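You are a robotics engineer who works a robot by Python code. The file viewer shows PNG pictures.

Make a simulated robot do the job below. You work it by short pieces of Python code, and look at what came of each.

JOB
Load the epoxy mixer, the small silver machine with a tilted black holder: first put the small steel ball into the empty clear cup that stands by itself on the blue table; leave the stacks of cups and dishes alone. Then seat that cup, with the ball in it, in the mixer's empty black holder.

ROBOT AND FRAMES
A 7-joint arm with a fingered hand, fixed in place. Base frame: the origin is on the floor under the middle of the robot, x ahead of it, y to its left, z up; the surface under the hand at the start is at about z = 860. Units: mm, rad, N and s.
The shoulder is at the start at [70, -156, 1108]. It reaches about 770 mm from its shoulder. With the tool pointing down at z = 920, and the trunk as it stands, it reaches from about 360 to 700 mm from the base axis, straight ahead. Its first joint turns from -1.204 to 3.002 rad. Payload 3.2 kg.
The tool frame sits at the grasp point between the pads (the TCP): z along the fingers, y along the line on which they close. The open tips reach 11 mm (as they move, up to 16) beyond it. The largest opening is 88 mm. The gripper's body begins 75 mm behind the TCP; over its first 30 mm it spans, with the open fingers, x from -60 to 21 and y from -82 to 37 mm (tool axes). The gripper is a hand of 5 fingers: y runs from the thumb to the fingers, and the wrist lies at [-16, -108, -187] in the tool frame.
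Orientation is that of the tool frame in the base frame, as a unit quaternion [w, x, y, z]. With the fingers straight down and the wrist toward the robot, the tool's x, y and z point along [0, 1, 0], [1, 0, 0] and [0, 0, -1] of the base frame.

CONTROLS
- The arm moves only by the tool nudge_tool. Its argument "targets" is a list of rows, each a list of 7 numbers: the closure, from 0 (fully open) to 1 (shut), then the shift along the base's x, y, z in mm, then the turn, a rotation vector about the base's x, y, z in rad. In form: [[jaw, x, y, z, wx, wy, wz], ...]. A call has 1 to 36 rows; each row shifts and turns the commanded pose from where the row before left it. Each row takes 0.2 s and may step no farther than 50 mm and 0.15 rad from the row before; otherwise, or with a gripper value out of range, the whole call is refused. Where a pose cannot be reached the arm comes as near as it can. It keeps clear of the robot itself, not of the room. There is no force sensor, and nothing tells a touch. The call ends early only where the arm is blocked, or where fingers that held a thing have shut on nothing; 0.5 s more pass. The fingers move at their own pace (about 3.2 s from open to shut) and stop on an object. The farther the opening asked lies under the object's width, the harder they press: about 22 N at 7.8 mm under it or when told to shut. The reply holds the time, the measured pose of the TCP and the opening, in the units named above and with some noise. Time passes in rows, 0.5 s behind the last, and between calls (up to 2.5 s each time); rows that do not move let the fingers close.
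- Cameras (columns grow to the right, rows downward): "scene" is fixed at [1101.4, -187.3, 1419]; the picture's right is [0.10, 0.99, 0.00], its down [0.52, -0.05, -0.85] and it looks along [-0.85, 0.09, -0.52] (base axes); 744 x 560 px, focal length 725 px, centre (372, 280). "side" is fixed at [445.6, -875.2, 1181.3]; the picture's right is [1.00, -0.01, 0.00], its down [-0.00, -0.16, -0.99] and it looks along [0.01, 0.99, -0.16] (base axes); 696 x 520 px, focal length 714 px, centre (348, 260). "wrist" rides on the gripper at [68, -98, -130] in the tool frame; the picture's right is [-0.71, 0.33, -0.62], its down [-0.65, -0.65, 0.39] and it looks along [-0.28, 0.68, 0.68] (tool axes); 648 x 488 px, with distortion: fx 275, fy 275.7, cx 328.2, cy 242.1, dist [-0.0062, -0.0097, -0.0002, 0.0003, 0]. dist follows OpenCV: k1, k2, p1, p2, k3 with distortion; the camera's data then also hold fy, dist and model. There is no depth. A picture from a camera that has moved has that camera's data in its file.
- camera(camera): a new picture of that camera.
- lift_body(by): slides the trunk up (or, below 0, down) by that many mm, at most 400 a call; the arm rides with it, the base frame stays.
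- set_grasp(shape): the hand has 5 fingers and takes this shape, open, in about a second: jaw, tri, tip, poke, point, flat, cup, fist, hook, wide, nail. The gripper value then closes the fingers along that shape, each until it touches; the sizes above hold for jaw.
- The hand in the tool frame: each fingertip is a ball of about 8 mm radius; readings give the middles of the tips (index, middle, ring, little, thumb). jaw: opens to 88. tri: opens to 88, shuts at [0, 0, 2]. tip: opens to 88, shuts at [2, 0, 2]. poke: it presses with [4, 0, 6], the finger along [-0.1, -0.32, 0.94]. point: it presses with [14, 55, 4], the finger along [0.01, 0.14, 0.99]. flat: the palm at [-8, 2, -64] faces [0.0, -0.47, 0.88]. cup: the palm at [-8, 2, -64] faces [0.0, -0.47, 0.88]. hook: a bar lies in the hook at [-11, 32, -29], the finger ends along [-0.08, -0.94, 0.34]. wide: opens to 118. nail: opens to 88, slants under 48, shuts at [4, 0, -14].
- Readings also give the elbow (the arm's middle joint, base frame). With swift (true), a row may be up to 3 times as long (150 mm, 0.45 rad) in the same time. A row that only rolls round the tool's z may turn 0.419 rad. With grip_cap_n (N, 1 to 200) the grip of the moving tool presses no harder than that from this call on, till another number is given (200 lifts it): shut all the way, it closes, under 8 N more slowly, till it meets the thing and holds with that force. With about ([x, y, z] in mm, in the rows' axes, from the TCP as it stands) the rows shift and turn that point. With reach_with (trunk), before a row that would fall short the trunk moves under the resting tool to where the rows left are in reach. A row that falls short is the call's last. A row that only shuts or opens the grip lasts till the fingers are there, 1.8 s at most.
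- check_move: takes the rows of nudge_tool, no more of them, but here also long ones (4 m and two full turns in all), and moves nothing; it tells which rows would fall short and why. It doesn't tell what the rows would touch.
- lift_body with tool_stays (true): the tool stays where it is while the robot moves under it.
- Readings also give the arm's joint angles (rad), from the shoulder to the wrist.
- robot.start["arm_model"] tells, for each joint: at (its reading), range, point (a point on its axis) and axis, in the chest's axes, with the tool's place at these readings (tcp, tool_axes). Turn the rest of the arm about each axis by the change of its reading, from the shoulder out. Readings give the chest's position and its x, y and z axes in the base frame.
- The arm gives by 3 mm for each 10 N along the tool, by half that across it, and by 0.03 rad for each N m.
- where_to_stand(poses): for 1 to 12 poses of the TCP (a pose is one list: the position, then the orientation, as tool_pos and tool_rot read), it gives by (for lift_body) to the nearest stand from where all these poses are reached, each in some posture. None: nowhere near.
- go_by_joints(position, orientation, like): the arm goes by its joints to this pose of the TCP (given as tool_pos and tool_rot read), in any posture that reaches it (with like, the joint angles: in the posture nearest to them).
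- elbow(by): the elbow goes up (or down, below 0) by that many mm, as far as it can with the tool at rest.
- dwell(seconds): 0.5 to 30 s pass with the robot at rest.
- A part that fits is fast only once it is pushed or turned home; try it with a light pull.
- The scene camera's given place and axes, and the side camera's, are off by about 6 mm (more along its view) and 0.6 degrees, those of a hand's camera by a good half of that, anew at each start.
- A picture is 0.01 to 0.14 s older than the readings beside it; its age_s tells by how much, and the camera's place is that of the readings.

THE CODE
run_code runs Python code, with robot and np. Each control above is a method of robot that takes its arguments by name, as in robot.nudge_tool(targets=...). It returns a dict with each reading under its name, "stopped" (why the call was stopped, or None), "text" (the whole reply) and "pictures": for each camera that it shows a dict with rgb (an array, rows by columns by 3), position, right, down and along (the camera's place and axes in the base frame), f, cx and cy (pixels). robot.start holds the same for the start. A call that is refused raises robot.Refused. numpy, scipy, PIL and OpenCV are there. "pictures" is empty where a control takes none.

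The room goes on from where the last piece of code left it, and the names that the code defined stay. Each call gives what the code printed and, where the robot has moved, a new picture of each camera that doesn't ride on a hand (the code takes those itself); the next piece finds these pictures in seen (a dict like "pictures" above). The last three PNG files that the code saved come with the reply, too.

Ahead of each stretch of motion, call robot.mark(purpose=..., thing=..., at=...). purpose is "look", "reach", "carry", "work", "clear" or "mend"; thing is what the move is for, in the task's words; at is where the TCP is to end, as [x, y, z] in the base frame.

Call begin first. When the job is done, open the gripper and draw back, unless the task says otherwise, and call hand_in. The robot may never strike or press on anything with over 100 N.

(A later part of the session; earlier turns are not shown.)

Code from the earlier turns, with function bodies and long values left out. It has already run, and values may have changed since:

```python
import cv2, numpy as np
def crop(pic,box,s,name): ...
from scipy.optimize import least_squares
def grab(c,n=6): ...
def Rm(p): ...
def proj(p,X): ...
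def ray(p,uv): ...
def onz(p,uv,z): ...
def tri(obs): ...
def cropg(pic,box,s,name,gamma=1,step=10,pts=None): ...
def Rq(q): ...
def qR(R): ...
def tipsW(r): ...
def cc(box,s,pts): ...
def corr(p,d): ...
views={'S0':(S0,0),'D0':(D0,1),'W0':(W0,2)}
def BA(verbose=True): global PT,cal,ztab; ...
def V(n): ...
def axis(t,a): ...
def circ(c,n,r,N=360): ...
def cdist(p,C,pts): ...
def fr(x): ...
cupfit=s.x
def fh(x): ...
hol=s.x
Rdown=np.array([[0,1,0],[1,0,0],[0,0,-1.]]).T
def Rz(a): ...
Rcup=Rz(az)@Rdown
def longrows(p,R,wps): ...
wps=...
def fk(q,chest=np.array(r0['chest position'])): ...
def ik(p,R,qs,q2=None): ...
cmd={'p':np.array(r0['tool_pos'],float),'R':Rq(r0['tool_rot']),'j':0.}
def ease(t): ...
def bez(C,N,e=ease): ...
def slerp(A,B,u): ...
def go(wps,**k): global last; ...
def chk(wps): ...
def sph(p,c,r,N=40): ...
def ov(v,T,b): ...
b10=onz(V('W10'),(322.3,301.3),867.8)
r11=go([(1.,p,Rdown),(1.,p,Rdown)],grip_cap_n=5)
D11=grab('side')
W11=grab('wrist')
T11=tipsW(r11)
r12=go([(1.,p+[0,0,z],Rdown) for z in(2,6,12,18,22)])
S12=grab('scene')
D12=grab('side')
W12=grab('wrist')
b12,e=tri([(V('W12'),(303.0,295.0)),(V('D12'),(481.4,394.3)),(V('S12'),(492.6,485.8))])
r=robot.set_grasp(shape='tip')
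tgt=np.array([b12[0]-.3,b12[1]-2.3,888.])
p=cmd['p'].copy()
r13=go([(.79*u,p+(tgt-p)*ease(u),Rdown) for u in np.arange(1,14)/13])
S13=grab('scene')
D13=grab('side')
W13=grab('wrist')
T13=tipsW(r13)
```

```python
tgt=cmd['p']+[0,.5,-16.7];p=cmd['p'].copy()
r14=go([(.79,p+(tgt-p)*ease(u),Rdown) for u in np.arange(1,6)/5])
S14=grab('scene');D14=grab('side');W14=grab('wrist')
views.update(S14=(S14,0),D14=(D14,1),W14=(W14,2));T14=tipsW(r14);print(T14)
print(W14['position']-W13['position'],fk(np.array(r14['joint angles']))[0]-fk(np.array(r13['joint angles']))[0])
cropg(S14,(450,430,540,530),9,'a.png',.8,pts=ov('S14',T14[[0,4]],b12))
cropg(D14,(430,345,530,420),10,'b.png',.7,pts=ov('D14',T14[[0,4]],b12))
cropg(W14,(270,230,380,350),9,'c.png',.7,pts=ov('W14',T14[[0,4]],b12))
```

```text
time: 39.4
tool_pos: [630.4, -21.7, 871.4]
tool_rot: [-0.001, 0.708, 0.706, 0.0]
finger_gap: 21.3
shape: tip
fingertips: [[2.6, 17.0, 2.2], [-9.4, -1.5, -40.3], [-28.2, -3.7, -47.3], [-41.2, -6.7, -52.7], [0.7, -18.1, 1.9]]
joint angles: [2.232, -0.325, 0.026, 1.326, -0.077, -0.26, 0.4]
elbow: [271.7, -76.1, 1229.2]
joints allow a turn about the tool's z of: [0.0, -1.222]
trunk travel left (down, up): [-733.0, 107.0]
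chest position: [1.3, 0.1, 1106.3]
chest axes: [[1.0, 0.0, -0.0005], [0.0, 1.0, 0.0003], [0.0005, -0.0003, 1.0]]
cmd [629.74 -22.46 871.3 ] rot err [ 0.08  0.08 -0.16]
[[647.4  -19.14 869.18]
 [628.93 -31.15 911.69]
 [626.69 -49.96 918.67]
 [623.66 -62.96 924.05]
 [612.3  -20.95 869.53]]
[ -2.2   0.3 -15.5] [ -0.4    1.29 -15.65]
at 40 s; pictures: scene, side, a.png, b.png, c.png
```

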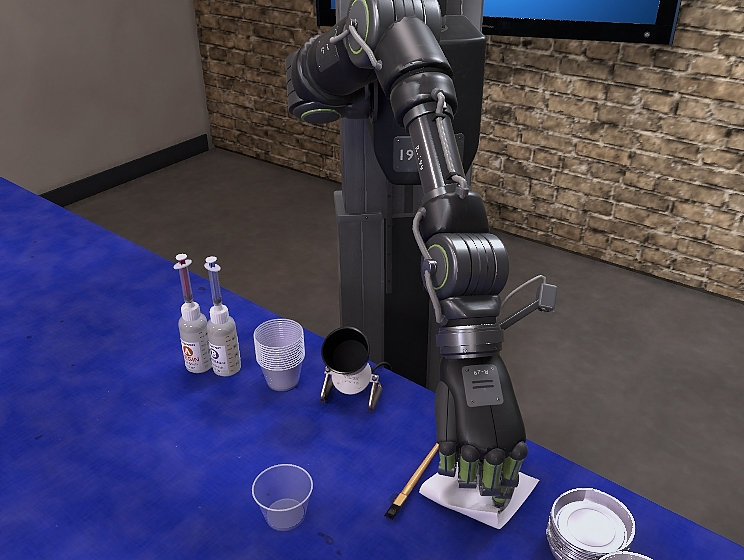

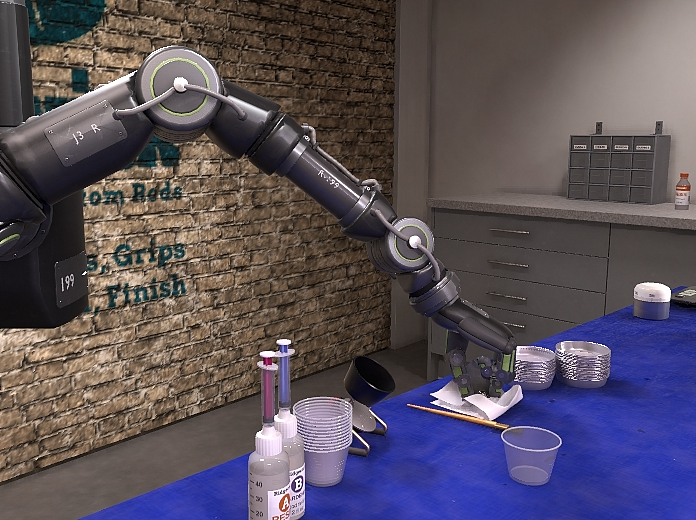

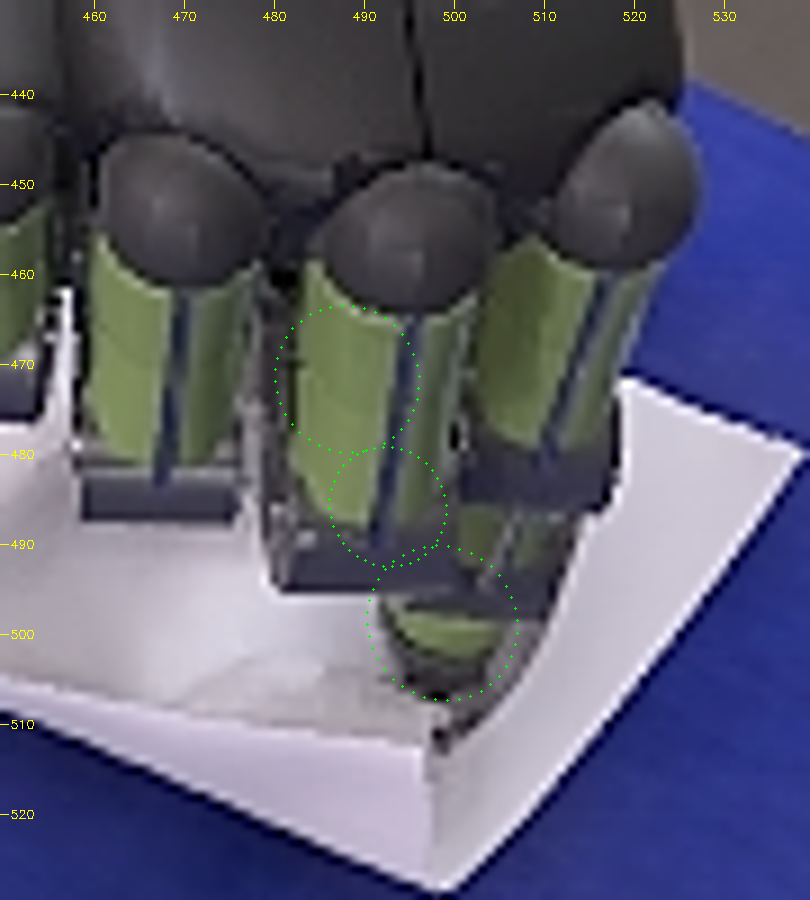

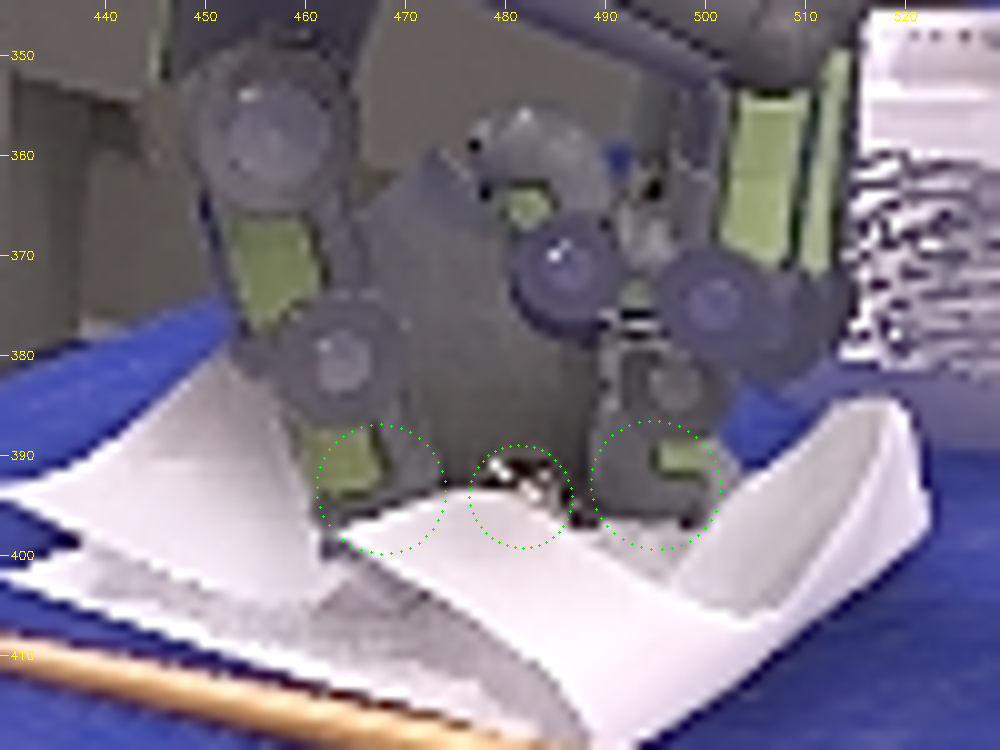

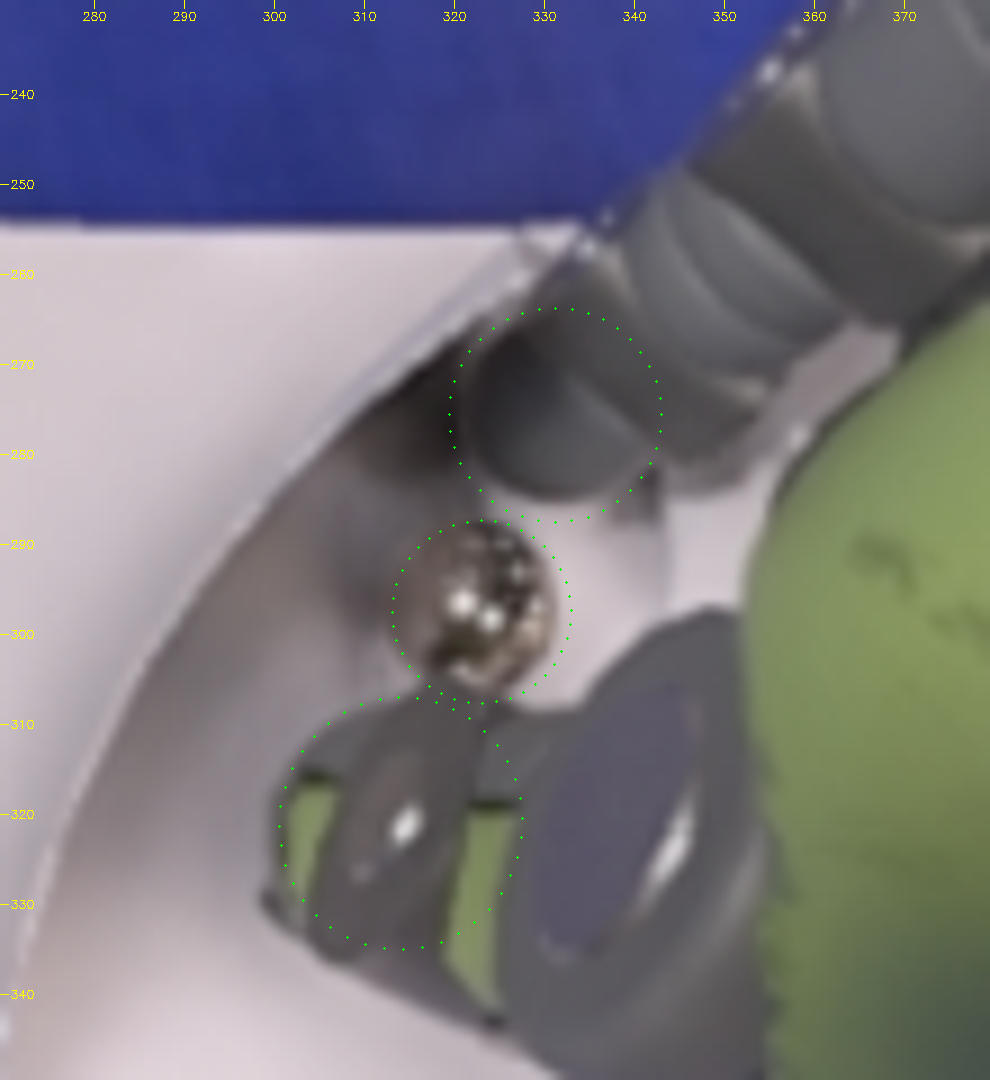

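```python
p=cmd['p'].copy()
r15=go([(1.,p,Rdown)],grip_cap_n=3)
W15=grab('wrist',1); cropg(W15,(270,230,380,350),7,'a.png',.7)
if 5<r15['finger_gap']<13.5:
    robot.mark(purpose='carry',thing='small steel ball',at=[635,-226,885])
    r16=go([(1.,p+[0,0,z],Rdown) for z in(2,6,12,19,25,28)])
D16=grab('side',2);W16=grab('wrist',2)
cropg(D16,(410,335,540,430),9,'b.png',.7)
cropg(W16,(230,220,400,410),6,'c.png',.7)
```

```text
time: 40.3
tool_pos: [629.7, -21.9, 872.1]
tool_rot: [-0.001, 0.708, 0.706, 0.0]
finger_gap: 10.5
shape: tip
fingertips: [[3.1, 13.9, 0.8], [-10.2, -0.3, -44.9], [-28.6, -3.9, -51.4], [-41.8, -7.5, -56.2], [-0.5, -12.5, 2.0]]
joint angles: [2.232, -0.325, 0.024, 1.328, -0.077, -0.258, 0.401]
elbow: [271.7, -76.1, 1229.2]
joints allow a turn about the tool's z of: [0.0, -1.222]
trunk travel left (down, up): [-733.0, 107.0]
chest position: [1.2, 0.1, 1106.3]
chest axes: [[1.0, 0.0, -0.0005], [0.0, 1.0, 0.0004], [0.0005, -0.0004, 1.0]]
cmd [629.74 -22.46 871.3 ] rot err [ 0.08  0.08 -0.16]
time: 41.8
tool_pos: [629.7, -22.8, 900.3]
tool_rot: [-0.001, 0.707, 0.707, 0.0]
finger_gap: 7.9
shape: tip
fingertips: [[2.9, 13.3, 2.3], [-10.2, -0.3, -44.9], [-27.7, -3.4, -52.1], [-41.8, -7.5, -56.2], [0.8, -10.4, 1.9]]
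joint angles: [2.304, -0.304, 0.049, 1.347, -0.077, -0.307, 0.38]
elbow: [268.2, -78.0, 1245.6]
joints allow a turn about the tool's z of: [0.0, -1.222]
trunk travel left (down, up): [-733.0, 107.0]
chest position: [1.8, 0.0, 1106.3]
chest axes: [[1.0, 0.0, -0.001], [0.0, 1.0, 0.0005], [0.001, -0.0005, 1.0]]
cmd [629.74 -22.46 899.3 ] rot err [0.08 0.08 0.  ]
at 42 s; pictures: scene, side, a.png, b.png, c.png
```

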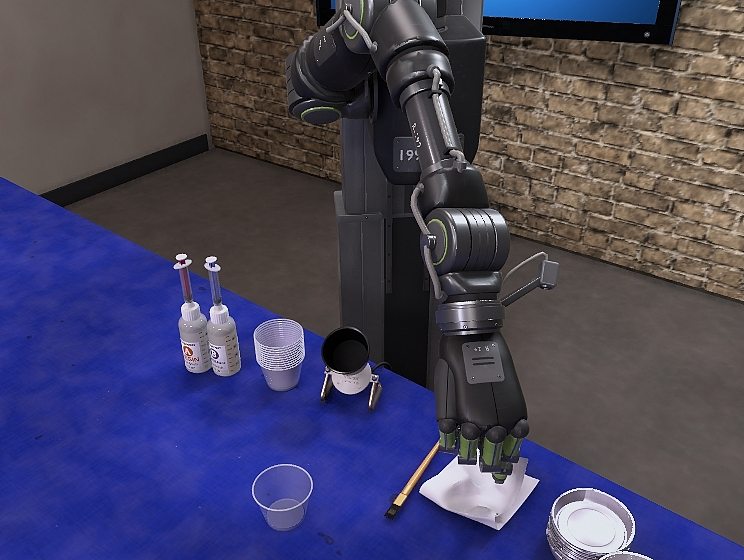

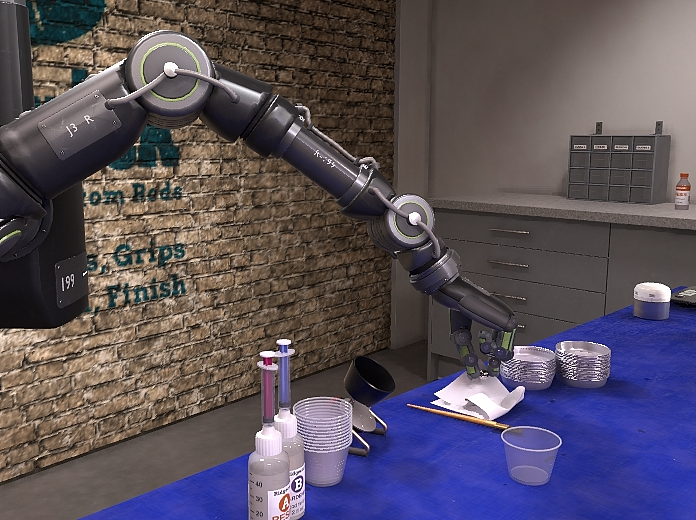

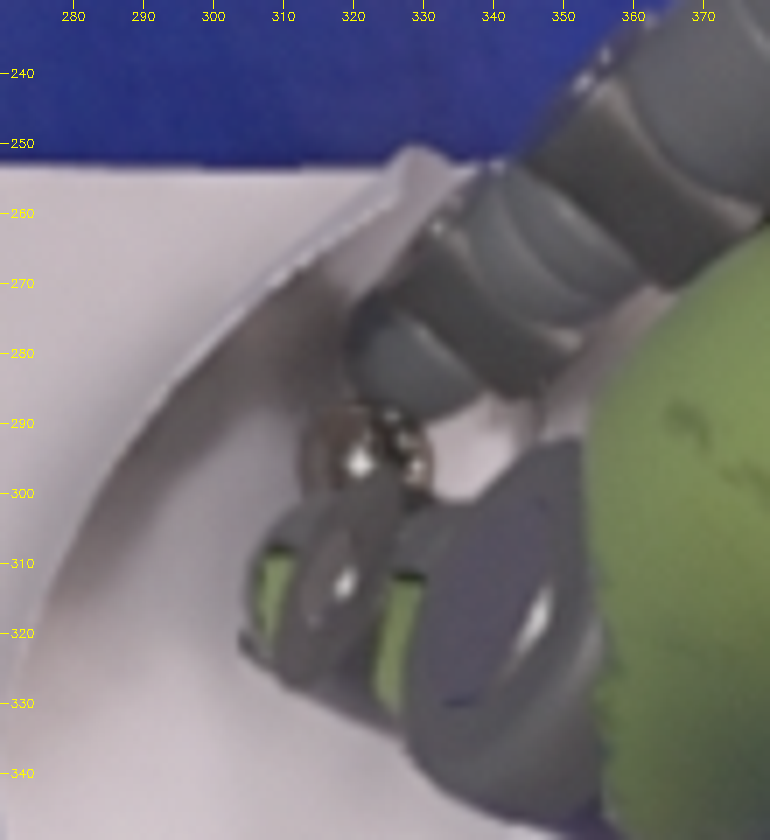

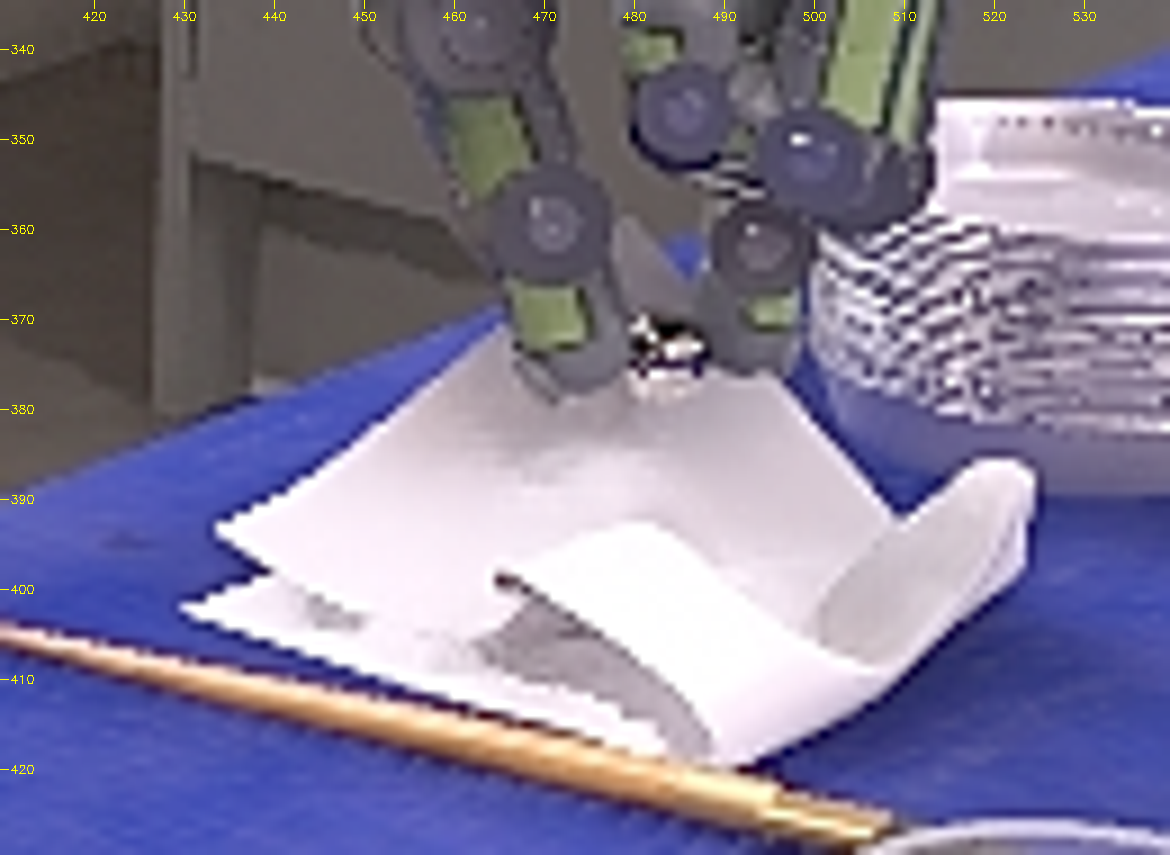

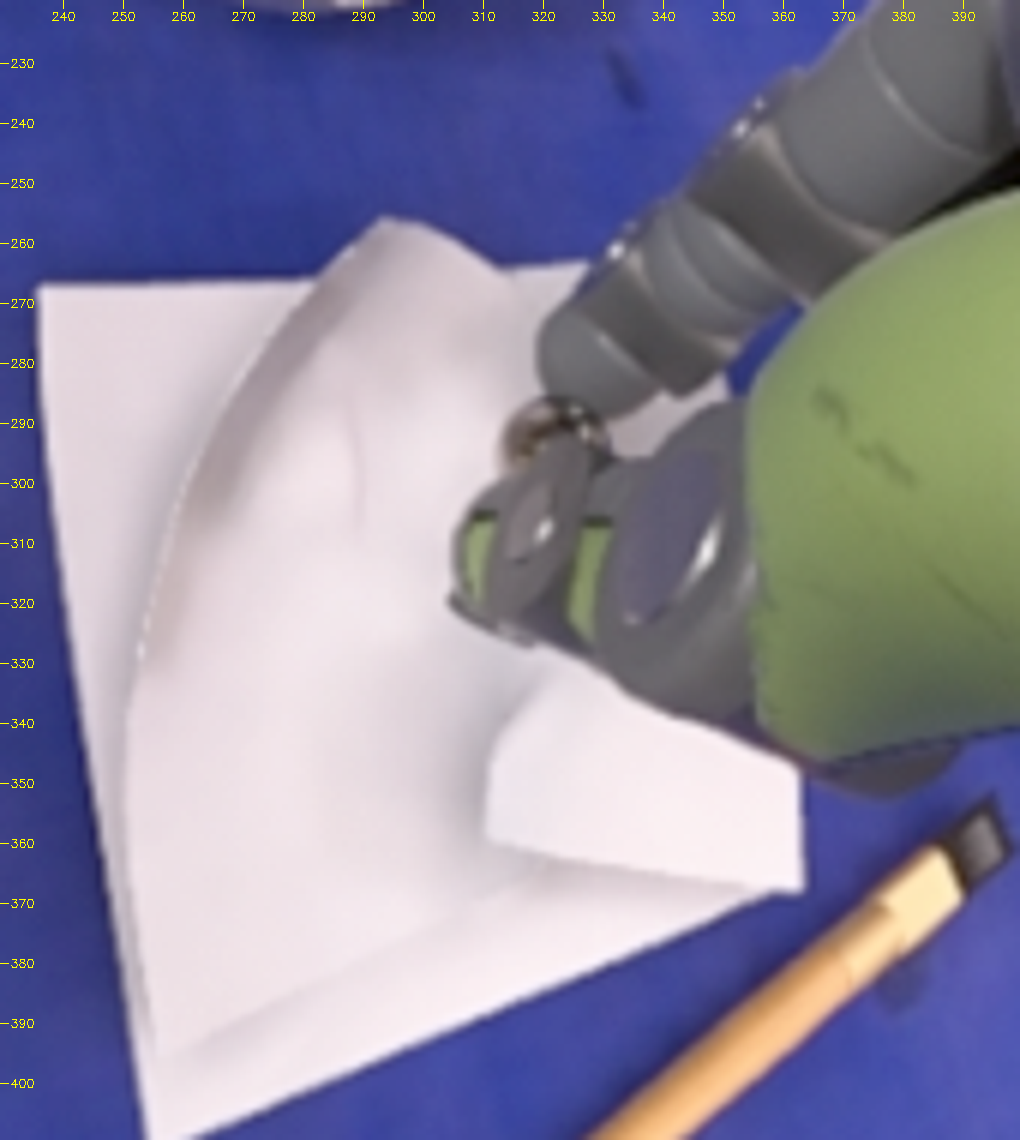

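```python
s=least_squares(fr,cupfit,diff_step=1e-4);cupfit=s.x;print('cup',s.x,np.abs(s.fun).max())
s=least_squares(fh,hol,diff_step=1e-4);hol=s.x;print('holder',s.x,np.degrees(s.x[3:5]),np.abs(s.fun).max())
tgt=np.r_[cupfit[:2],916]-Rcup@[1.5,0,0];p=cmd['p'].copy()
pts,u=bez([p,p+[0,0,55],tgt+[0,0,40],tgt],14)
w=[(1.,q,slerp(Rdown,Rcup,ease(np.clip((a-.15)/.8,0,1)))) for q,a in zip(pts,u)]
c=robot.check_move(targets=longrows(cmd['p'],cmd['R'],w+wps[4:]))['text'];print(c)
assert c.startswith('every')
robot.mark(purpose='carry',thing='small steel ball',at=[float(tgt[0]),float(tgt[1]),889])
r17=go(w)
S17=grab('scene');D17=grab('side');W17=grab('wrist')
views.update(S17=(S17,0),D17=(D17,1),W17=(W17,2));T17=tipsW(r17);print(T17)
ez=np.array([0,0,1.])
def ovc(v,T): return np.concatenate([sph(V(v),t,7.5) for t in T]+[proj(V(v),circ(cupfit[:3],ez,cupfit[3],60)),proj(V(v),circ(np.r_[cupfit[:2],cupfit[4]],ez,cupfit[5],40))])
cropg(S17,(225,400,335,540),7,'a.png',.8,pts=ovc('S17',T17[[0,4]]))
cropg(D17,(475,365,595,495),8,'b.png',.7,pts=ovc('D17',T17[[0,4]]))
cropg(W17,(240,230,380,370),7,'c.png',.7,pts=ovc('W17',T17[[0,4]]))
```

```text
cup [ 634.81 -226.52  899.43   28.    859.22   17.85] 0.781624934761852
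holder [ 486.86 -154.46  941.31    0.64   -0.38   25.09   26.62   20.07] [ 36.62 -21.87] 0.7073580801261536
every row is in reach
fingertips at the last pose, as now bent (base frame): [[551.0, -175.0, 1016.0], [562.0, -194.0, 1061.0], [556.0, -211.0, 1069.0], [551.0, -224.0, 1074.0], [532.0, -171.0, 1030.0]]
time: 45.8
tool_pos: [635.9, -225.4, 915.3]
tool_rot: [0.002, 0.831, 0.556, -0.003]
finger_gap: 7.9
shape: tip
fingertips: [[2.9, 13.3, 2.3], [-10.2, -0.3, -44.9], [-27.7, -3.4, -52.1], [-41.8, -7.5, -56.2], [0.8, -10.4, 1.9]]
joint angles: [2.313, -0.075, -0.209, 1.384, -0.059, -0.333, 0.415]
elbow: [270.5, -142.5, 1252.7]
joints allow a turn about the tool's z of: [0.524, -1.396]
trunk travel left (down, up): [-733.0, 107.0]
chest position: [1.3, -0.6, 1106.7]
chest axes: [[1.0, 0.0, -0.0011], [0.0, 1.0, 0.001], [0.0011, -0.001, 1.0]]
cmd [ 634.24 -227.91  916.  ] rot err [-0.38  0.16 -0.13]
[[ 649.29 -227.81  912.98]
 [ 631.86 -234.41  960.27]
 [ 622.33 -249.36  967.6 ]
 [ 613.17 -260.8   971.8 ]
 [ 626.59 -220.71  913.39]]
at 46 s; pictures: scene, side, a.png, b.png, c.png
```

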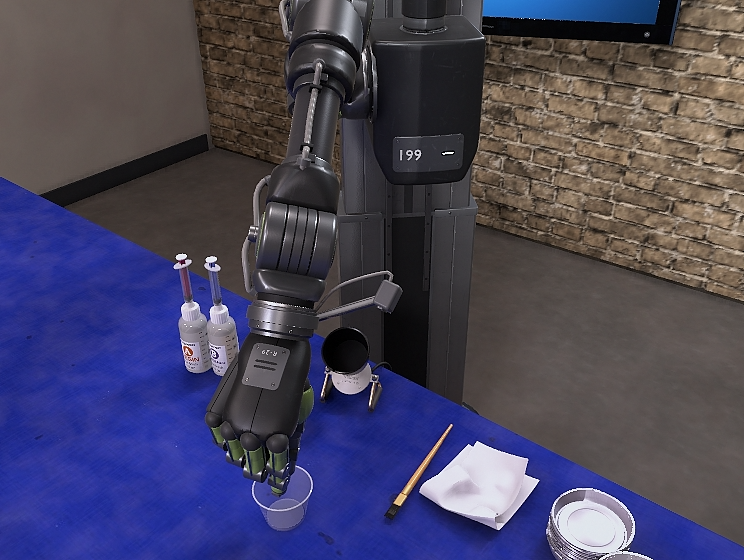

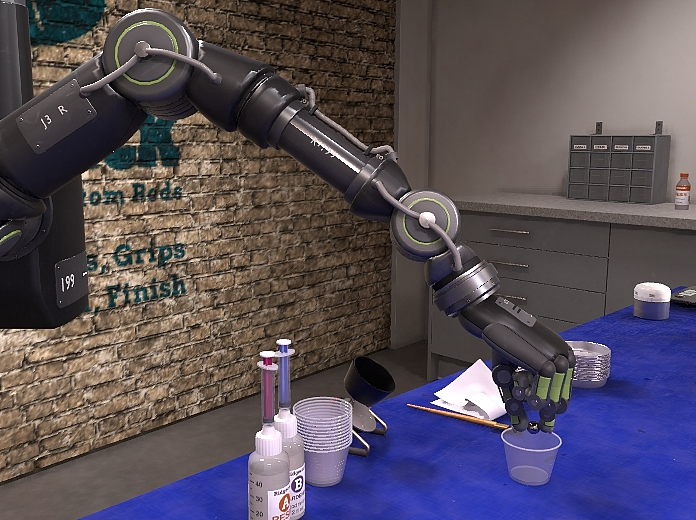

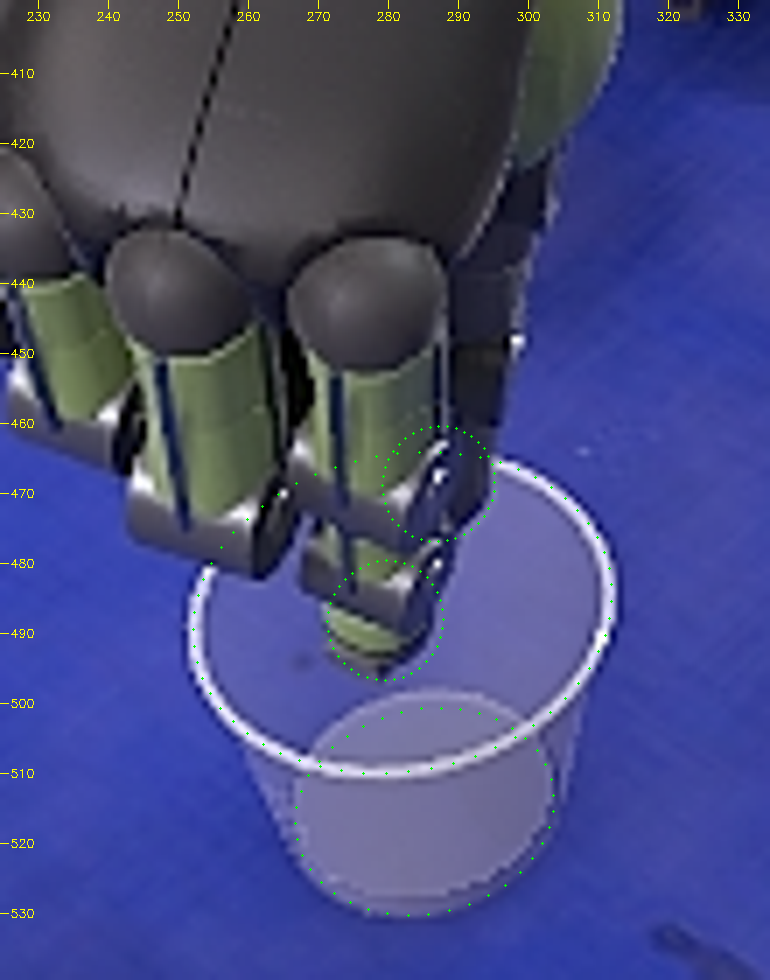

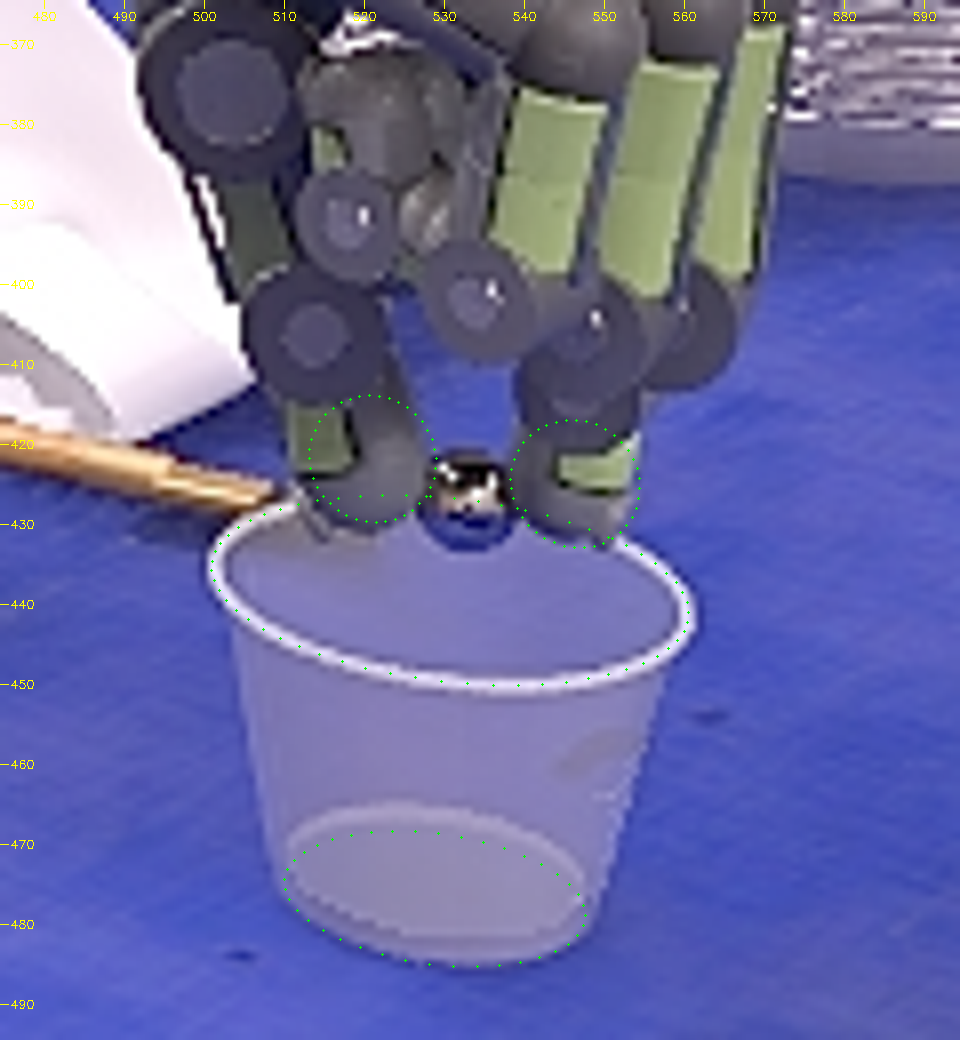

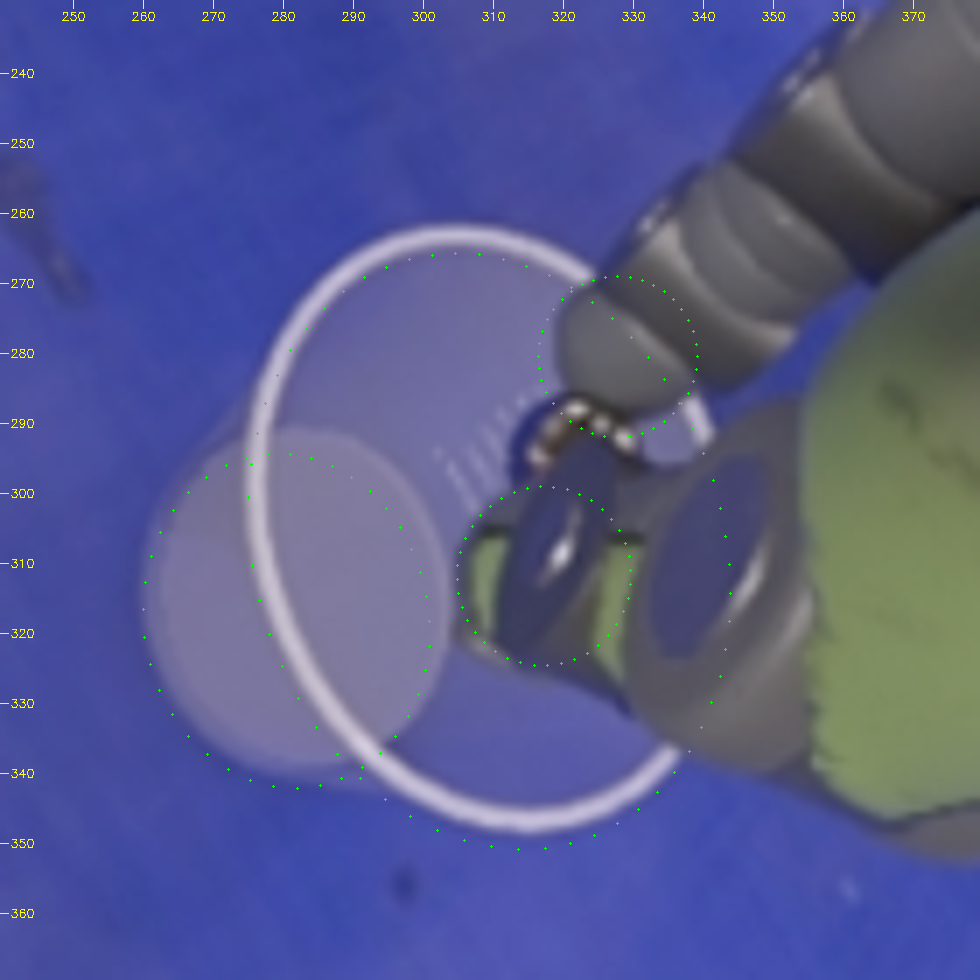

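```python
p=cmd['p'].copy();tgt=p+Rcup@[-1.2,1.6,0]+[0,0,-24]
w=[(1.,p+(tgt-p)*[min(1,2*u),min(1,2*u),ease(u)],Rcup) for u in np.arange(1,6)/5]
r18=go(w+[(1.,tgt,Rcup),(.83,tgt,Rcup)])
D18=grab('side',2);cropg(D18,(475,385,595,495),7,'a.png',.7)
robot.mark(purpose='clear',thing='small steel ball',at=[float(tgt[0]),float(tgt[1]),918])
r19=go([(.83,tgt+[0,0,26*ease(u)],Rcup) for u in np.arange(1,6)/5])
S19=grab('scene');D19=grab('side');W19=grab('wrist')
views.update(S19=(S19,0),D19=(D19,1),W19=(W19,2));T19=tipsW(r19)
cropg(D19,(475,365,595,495),8,'b.png',.7,pts=ovc('D19',T19[[0,4]]))
cropg(W19,(240,230,380,370),7,'c.png',.7,pts=ovc('W19',T19[[0,4]]))
```

```text
time: 48.4
tool_pos: [635.4, -228.0, 892.0]
tool_rot: [0.002, 0.831, 0.556, -0.003]
finger_gap: 20.4
shape: tip
fingertips: [[3.0, 14.8, 0.9], [-10.4, 0.4, -42.5], [-27.5, -3.8, -49.1], [-42.1, -7.4, -53.7], [0.2, -12.2, 1.6]]
joint angles: [2.262, -0.072, -0.216, 1.386, -0.058, -0.283, 0.421]
elbow: [279.7, -144.7, 1245.3]
joints allow a turn about the tool's z of: [1.047, -1.396]
trunk travel left (down, up): [-733.0, 107.0]
chest position: [1.1, -0.6, 1106.7]
chest axes: [[1.0, 0.0, -0.0009], [0.0, 1.0, 0.001], [0.0009, -0.001, 1.0]]
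cmd [ 635.26 -229.62  892.  ] rot err [-0.38  0.16 -0.13]
time: 49.6
tool_pos: [635.6, -227.0, 914.9]
tool_rot: [0.002, 0.831, 0.556, -0.003]
finger_gap: 14.7
shape: tip
fingertips: [[2.8, 15.2, 2.2], [-10.5, -0.9, -41.0], [-28.1, -4.2, -47.8], [-41.7, -7.2, -53.4], [-0.6, -16.4, 2.1]]
joint angles: [2.318, -0.07, -0.211, 1.391, -0.059, -0.33, 0.408]
elbow: [271.4, -145.9, 1253.9]
joints allow a turn about the tool's z of: [0.524, -1.396]
trunk travel left (down, up): [-733.0, 107.0]
chest position: [1.2, -0.7, 1106.7]
chest axes: [[1.0, 0.0, -0.001], [0.0, 1.0, 0.0011], [0.001, -0.0011, 1.0]]
stopped in row 5: the held thing left the tool; the commanded pose is now the measured one
cmd [ 635.26 -229.62  918.  ] rot err [-0.38  0.16 -0.13]
at 50 s; pictures: scene, side, a.png, b.png, c.png
```

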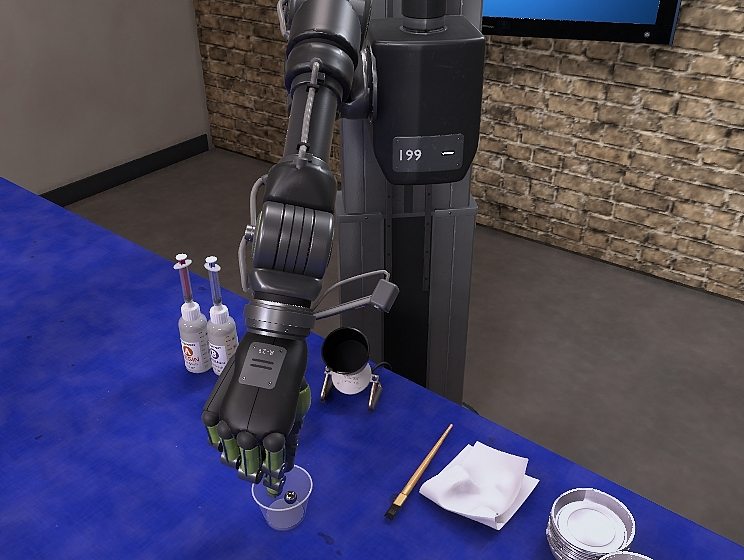

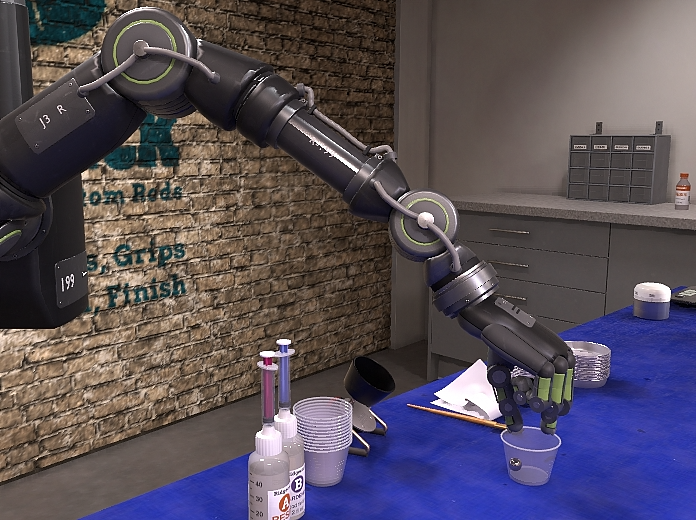

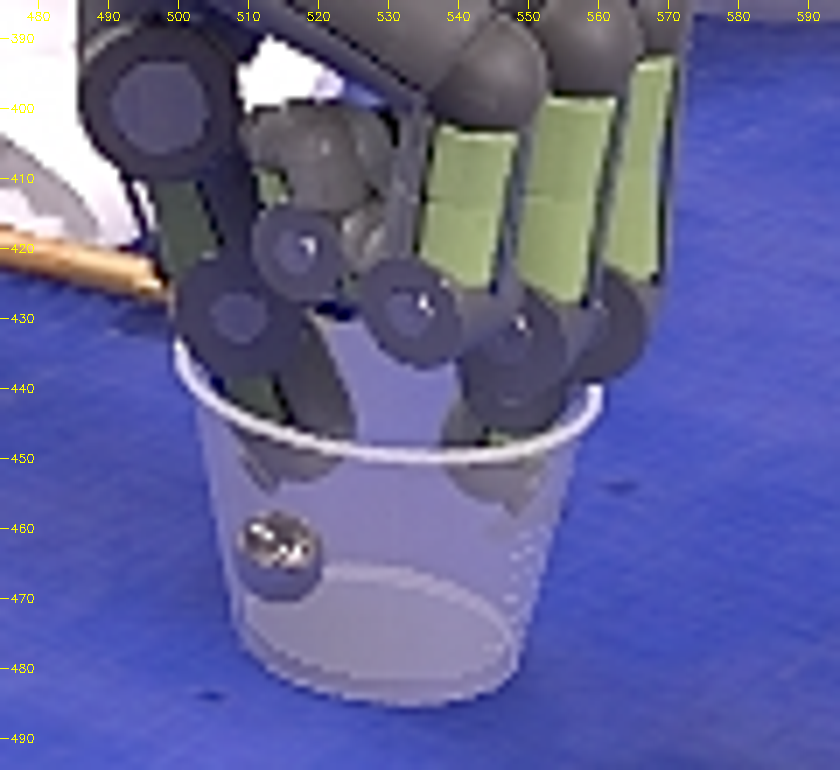

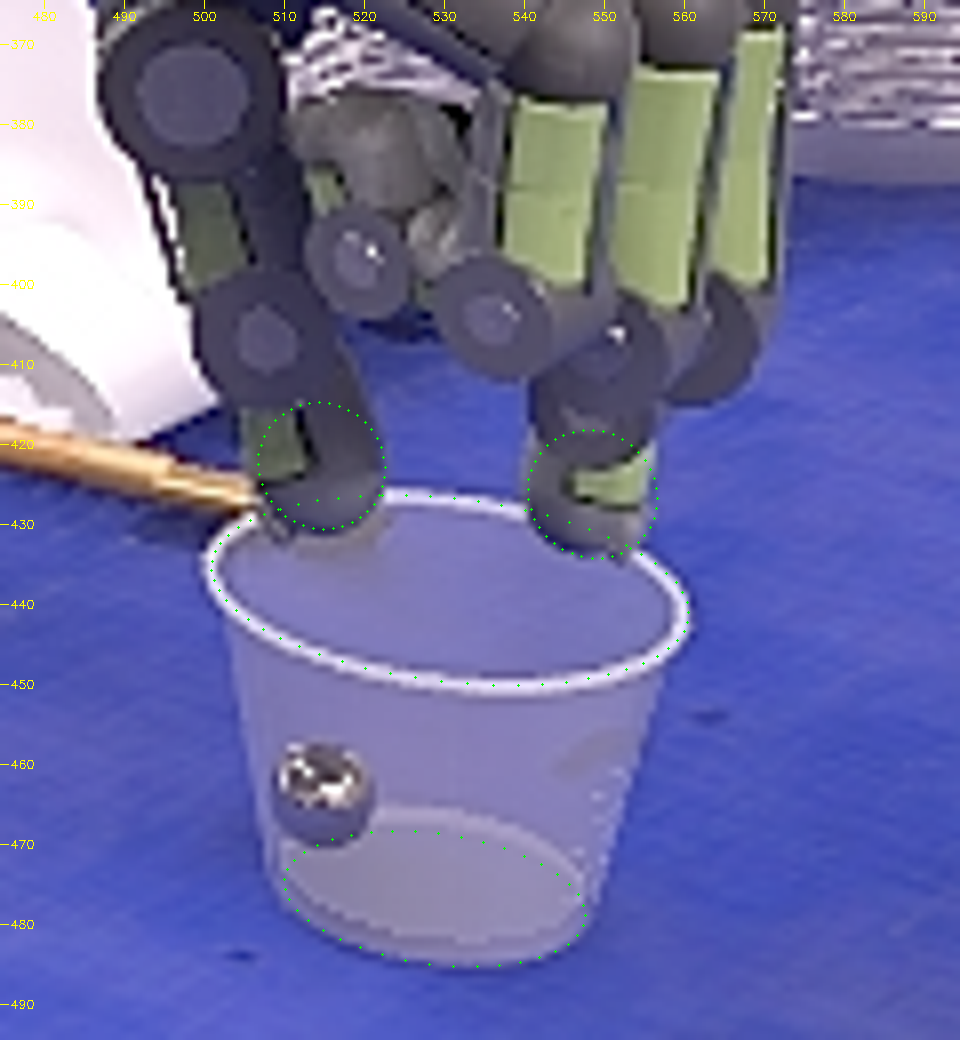

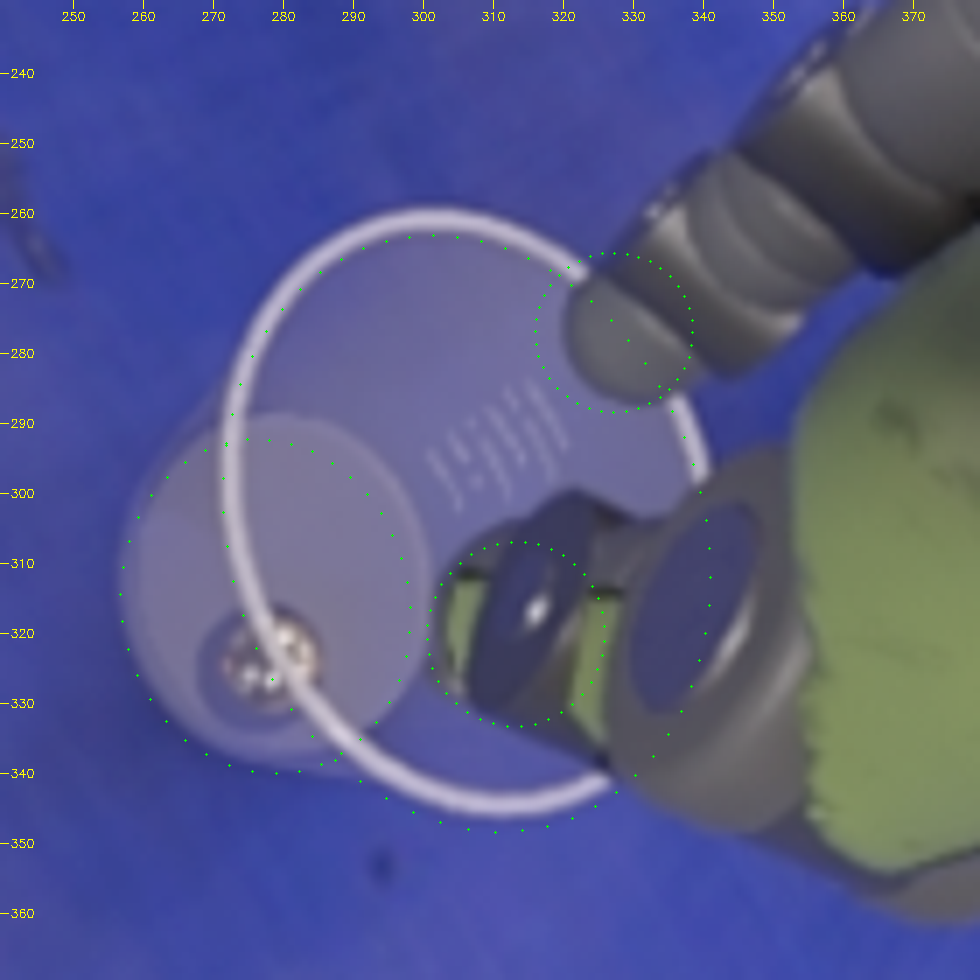

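```python
cmd.update(p=np.array(r19['tool_pos']),R=Rq(r19['tool_rot']))
gp=np.array([634.7,-226.6,897.5])
robot.mark(purpose='reach',thing='clear cup with the ball',at=gp.tolist())
p=cmd['p'].copy()
go([(.76,p+[0,0,3],Rcup),(.70,p+[0,0,6],Rcup)])
r=robot.set_grasp(shape='tri');print(r['text'])
p=cmd['p'].copy()
r20=go([(.18*u,p+(gp-p)*ease(u),Rcup) for u in np.arange(1,7)/6])
S20=grab('scene');D20=grab('side');W20=grab('wrist')
views.update(S20=(S20,0),D20=(D20,1),W20=(W20,2));T20=tipsW(r20);print(T20)
cropg(S20,(215,410,335,550),7,'a.png',.8,pts=ovc('S20',T20[[0,1,4]]))
cropg(D20,(465,375,605,495),8,'b.png',.7,pts=ovc('D20',T20[[0,1,4]]))
cropg(W20,(240,220,400,390),6,'c.png',.7,pts=ovc('W20',T20[[0,1,4]]))
```

```text
time: 50.5
tool_pos: [634.6, -229.1, 921.6]
tool_rot: [-0.003, 0.831, 0.556, 0.0]
finger_gap: 29.3
shape: tip
fingertips: [[1.7, 20.9, 1.5], [-10.5, -0.9, -41.0], [-28.1, -4.2, -47.8], [-41.7, -7.2, -53.4], [0.0, -20.9, 2.8]]
joint angles: [2.335, -0.059, -0.204, 1.396, -0.058, -0.342, 0.4]
elbow: [268.8, -148.8, 1260.8]
joints allow a turn about the tool's z of: [0.524, -1.396]
trunk travel left (down, up): [-733.0, 107.0]
chest position: [1.3, -0.7, 1106.7]
chest axes: [[1.0, 0.0, -0.0011], [0.0, 1.0, 0.0011], [0.0011, -0.0011, 1.0]]
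cmd [ 635.6 -227.   920.9] rot err [ 0.29  0.19 -0.13]
time: 51.4
tool_pos: [634.6, -229.2, 921.6]
tool_rot: [-0.003, 0.831, 0.556, 0.0]
finger_gap: 86.3
shape: tri
fingertips: [[9.3, 48.5, -1.8], [-10.4, 43.9, 4.5], [-28.1, -4.2, -47.8], [-41.7, -7.2, -53.4], [-0.3, -52.1, 3.2]]
joint angles: [2.335, -0.058, -0.204, 1.396, -0.058, -0.342, 0.4]
elbow: [268.8, -148.8, 1260.8]
trunk travel left (down, up): [-733.0, 107.0]
chest position: [1.3, -0.6, 1106.7]
chest axes: [[1.0, 0.0, -0.0011], [0.0, 1.0, 0.001], [0.0011, -0.001, 1.0]]
time: 53.2
tool_pos: [633.4, -228.2, 899.3]
tool_rot: [-0.003, 0.831, 0.556, -0.001]
finger_gap: 71.5
shape: tri
fingertips: [[10.2, 43.3, 1.2], [-8.6, 44.2, 3.2], [-28.4, -3.7, -47.7], [-41.7, -7.2, -53.4], [-0.1, -44.8, 2.6]]
joint angles: [2.285, -0.063, -0.209, 1.396, -0.054, -0.293, 0.41]
elbow: [275.4, -146.6, 1249.3]
joints allow a turn about the tool's z of: [0.349, -1.396]
trunk travel left (down, up): [-733.0, 107.0]
chest position: [1.2, -0.6, 1106.7]
chest axes: [[1.0, 0.0, -0.001], [0.0, 1.0, 0.001], [0.001, -0.001, 1.0]]
cmd [ 634.7 -226.6  897.5] rot err [ 0.22  0.29 -0.13]
[[ 677.31 -235.29  897.85]
 [ 670.96 -253.    895.82]
 [ 619.38 -253.22  946.97]
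 [ 611.1  -264.21  952.67]
 [ 591.94 -211.19  896.97]]
at 53 s; pictures: scene, side, a.png, b.png, c.png
```

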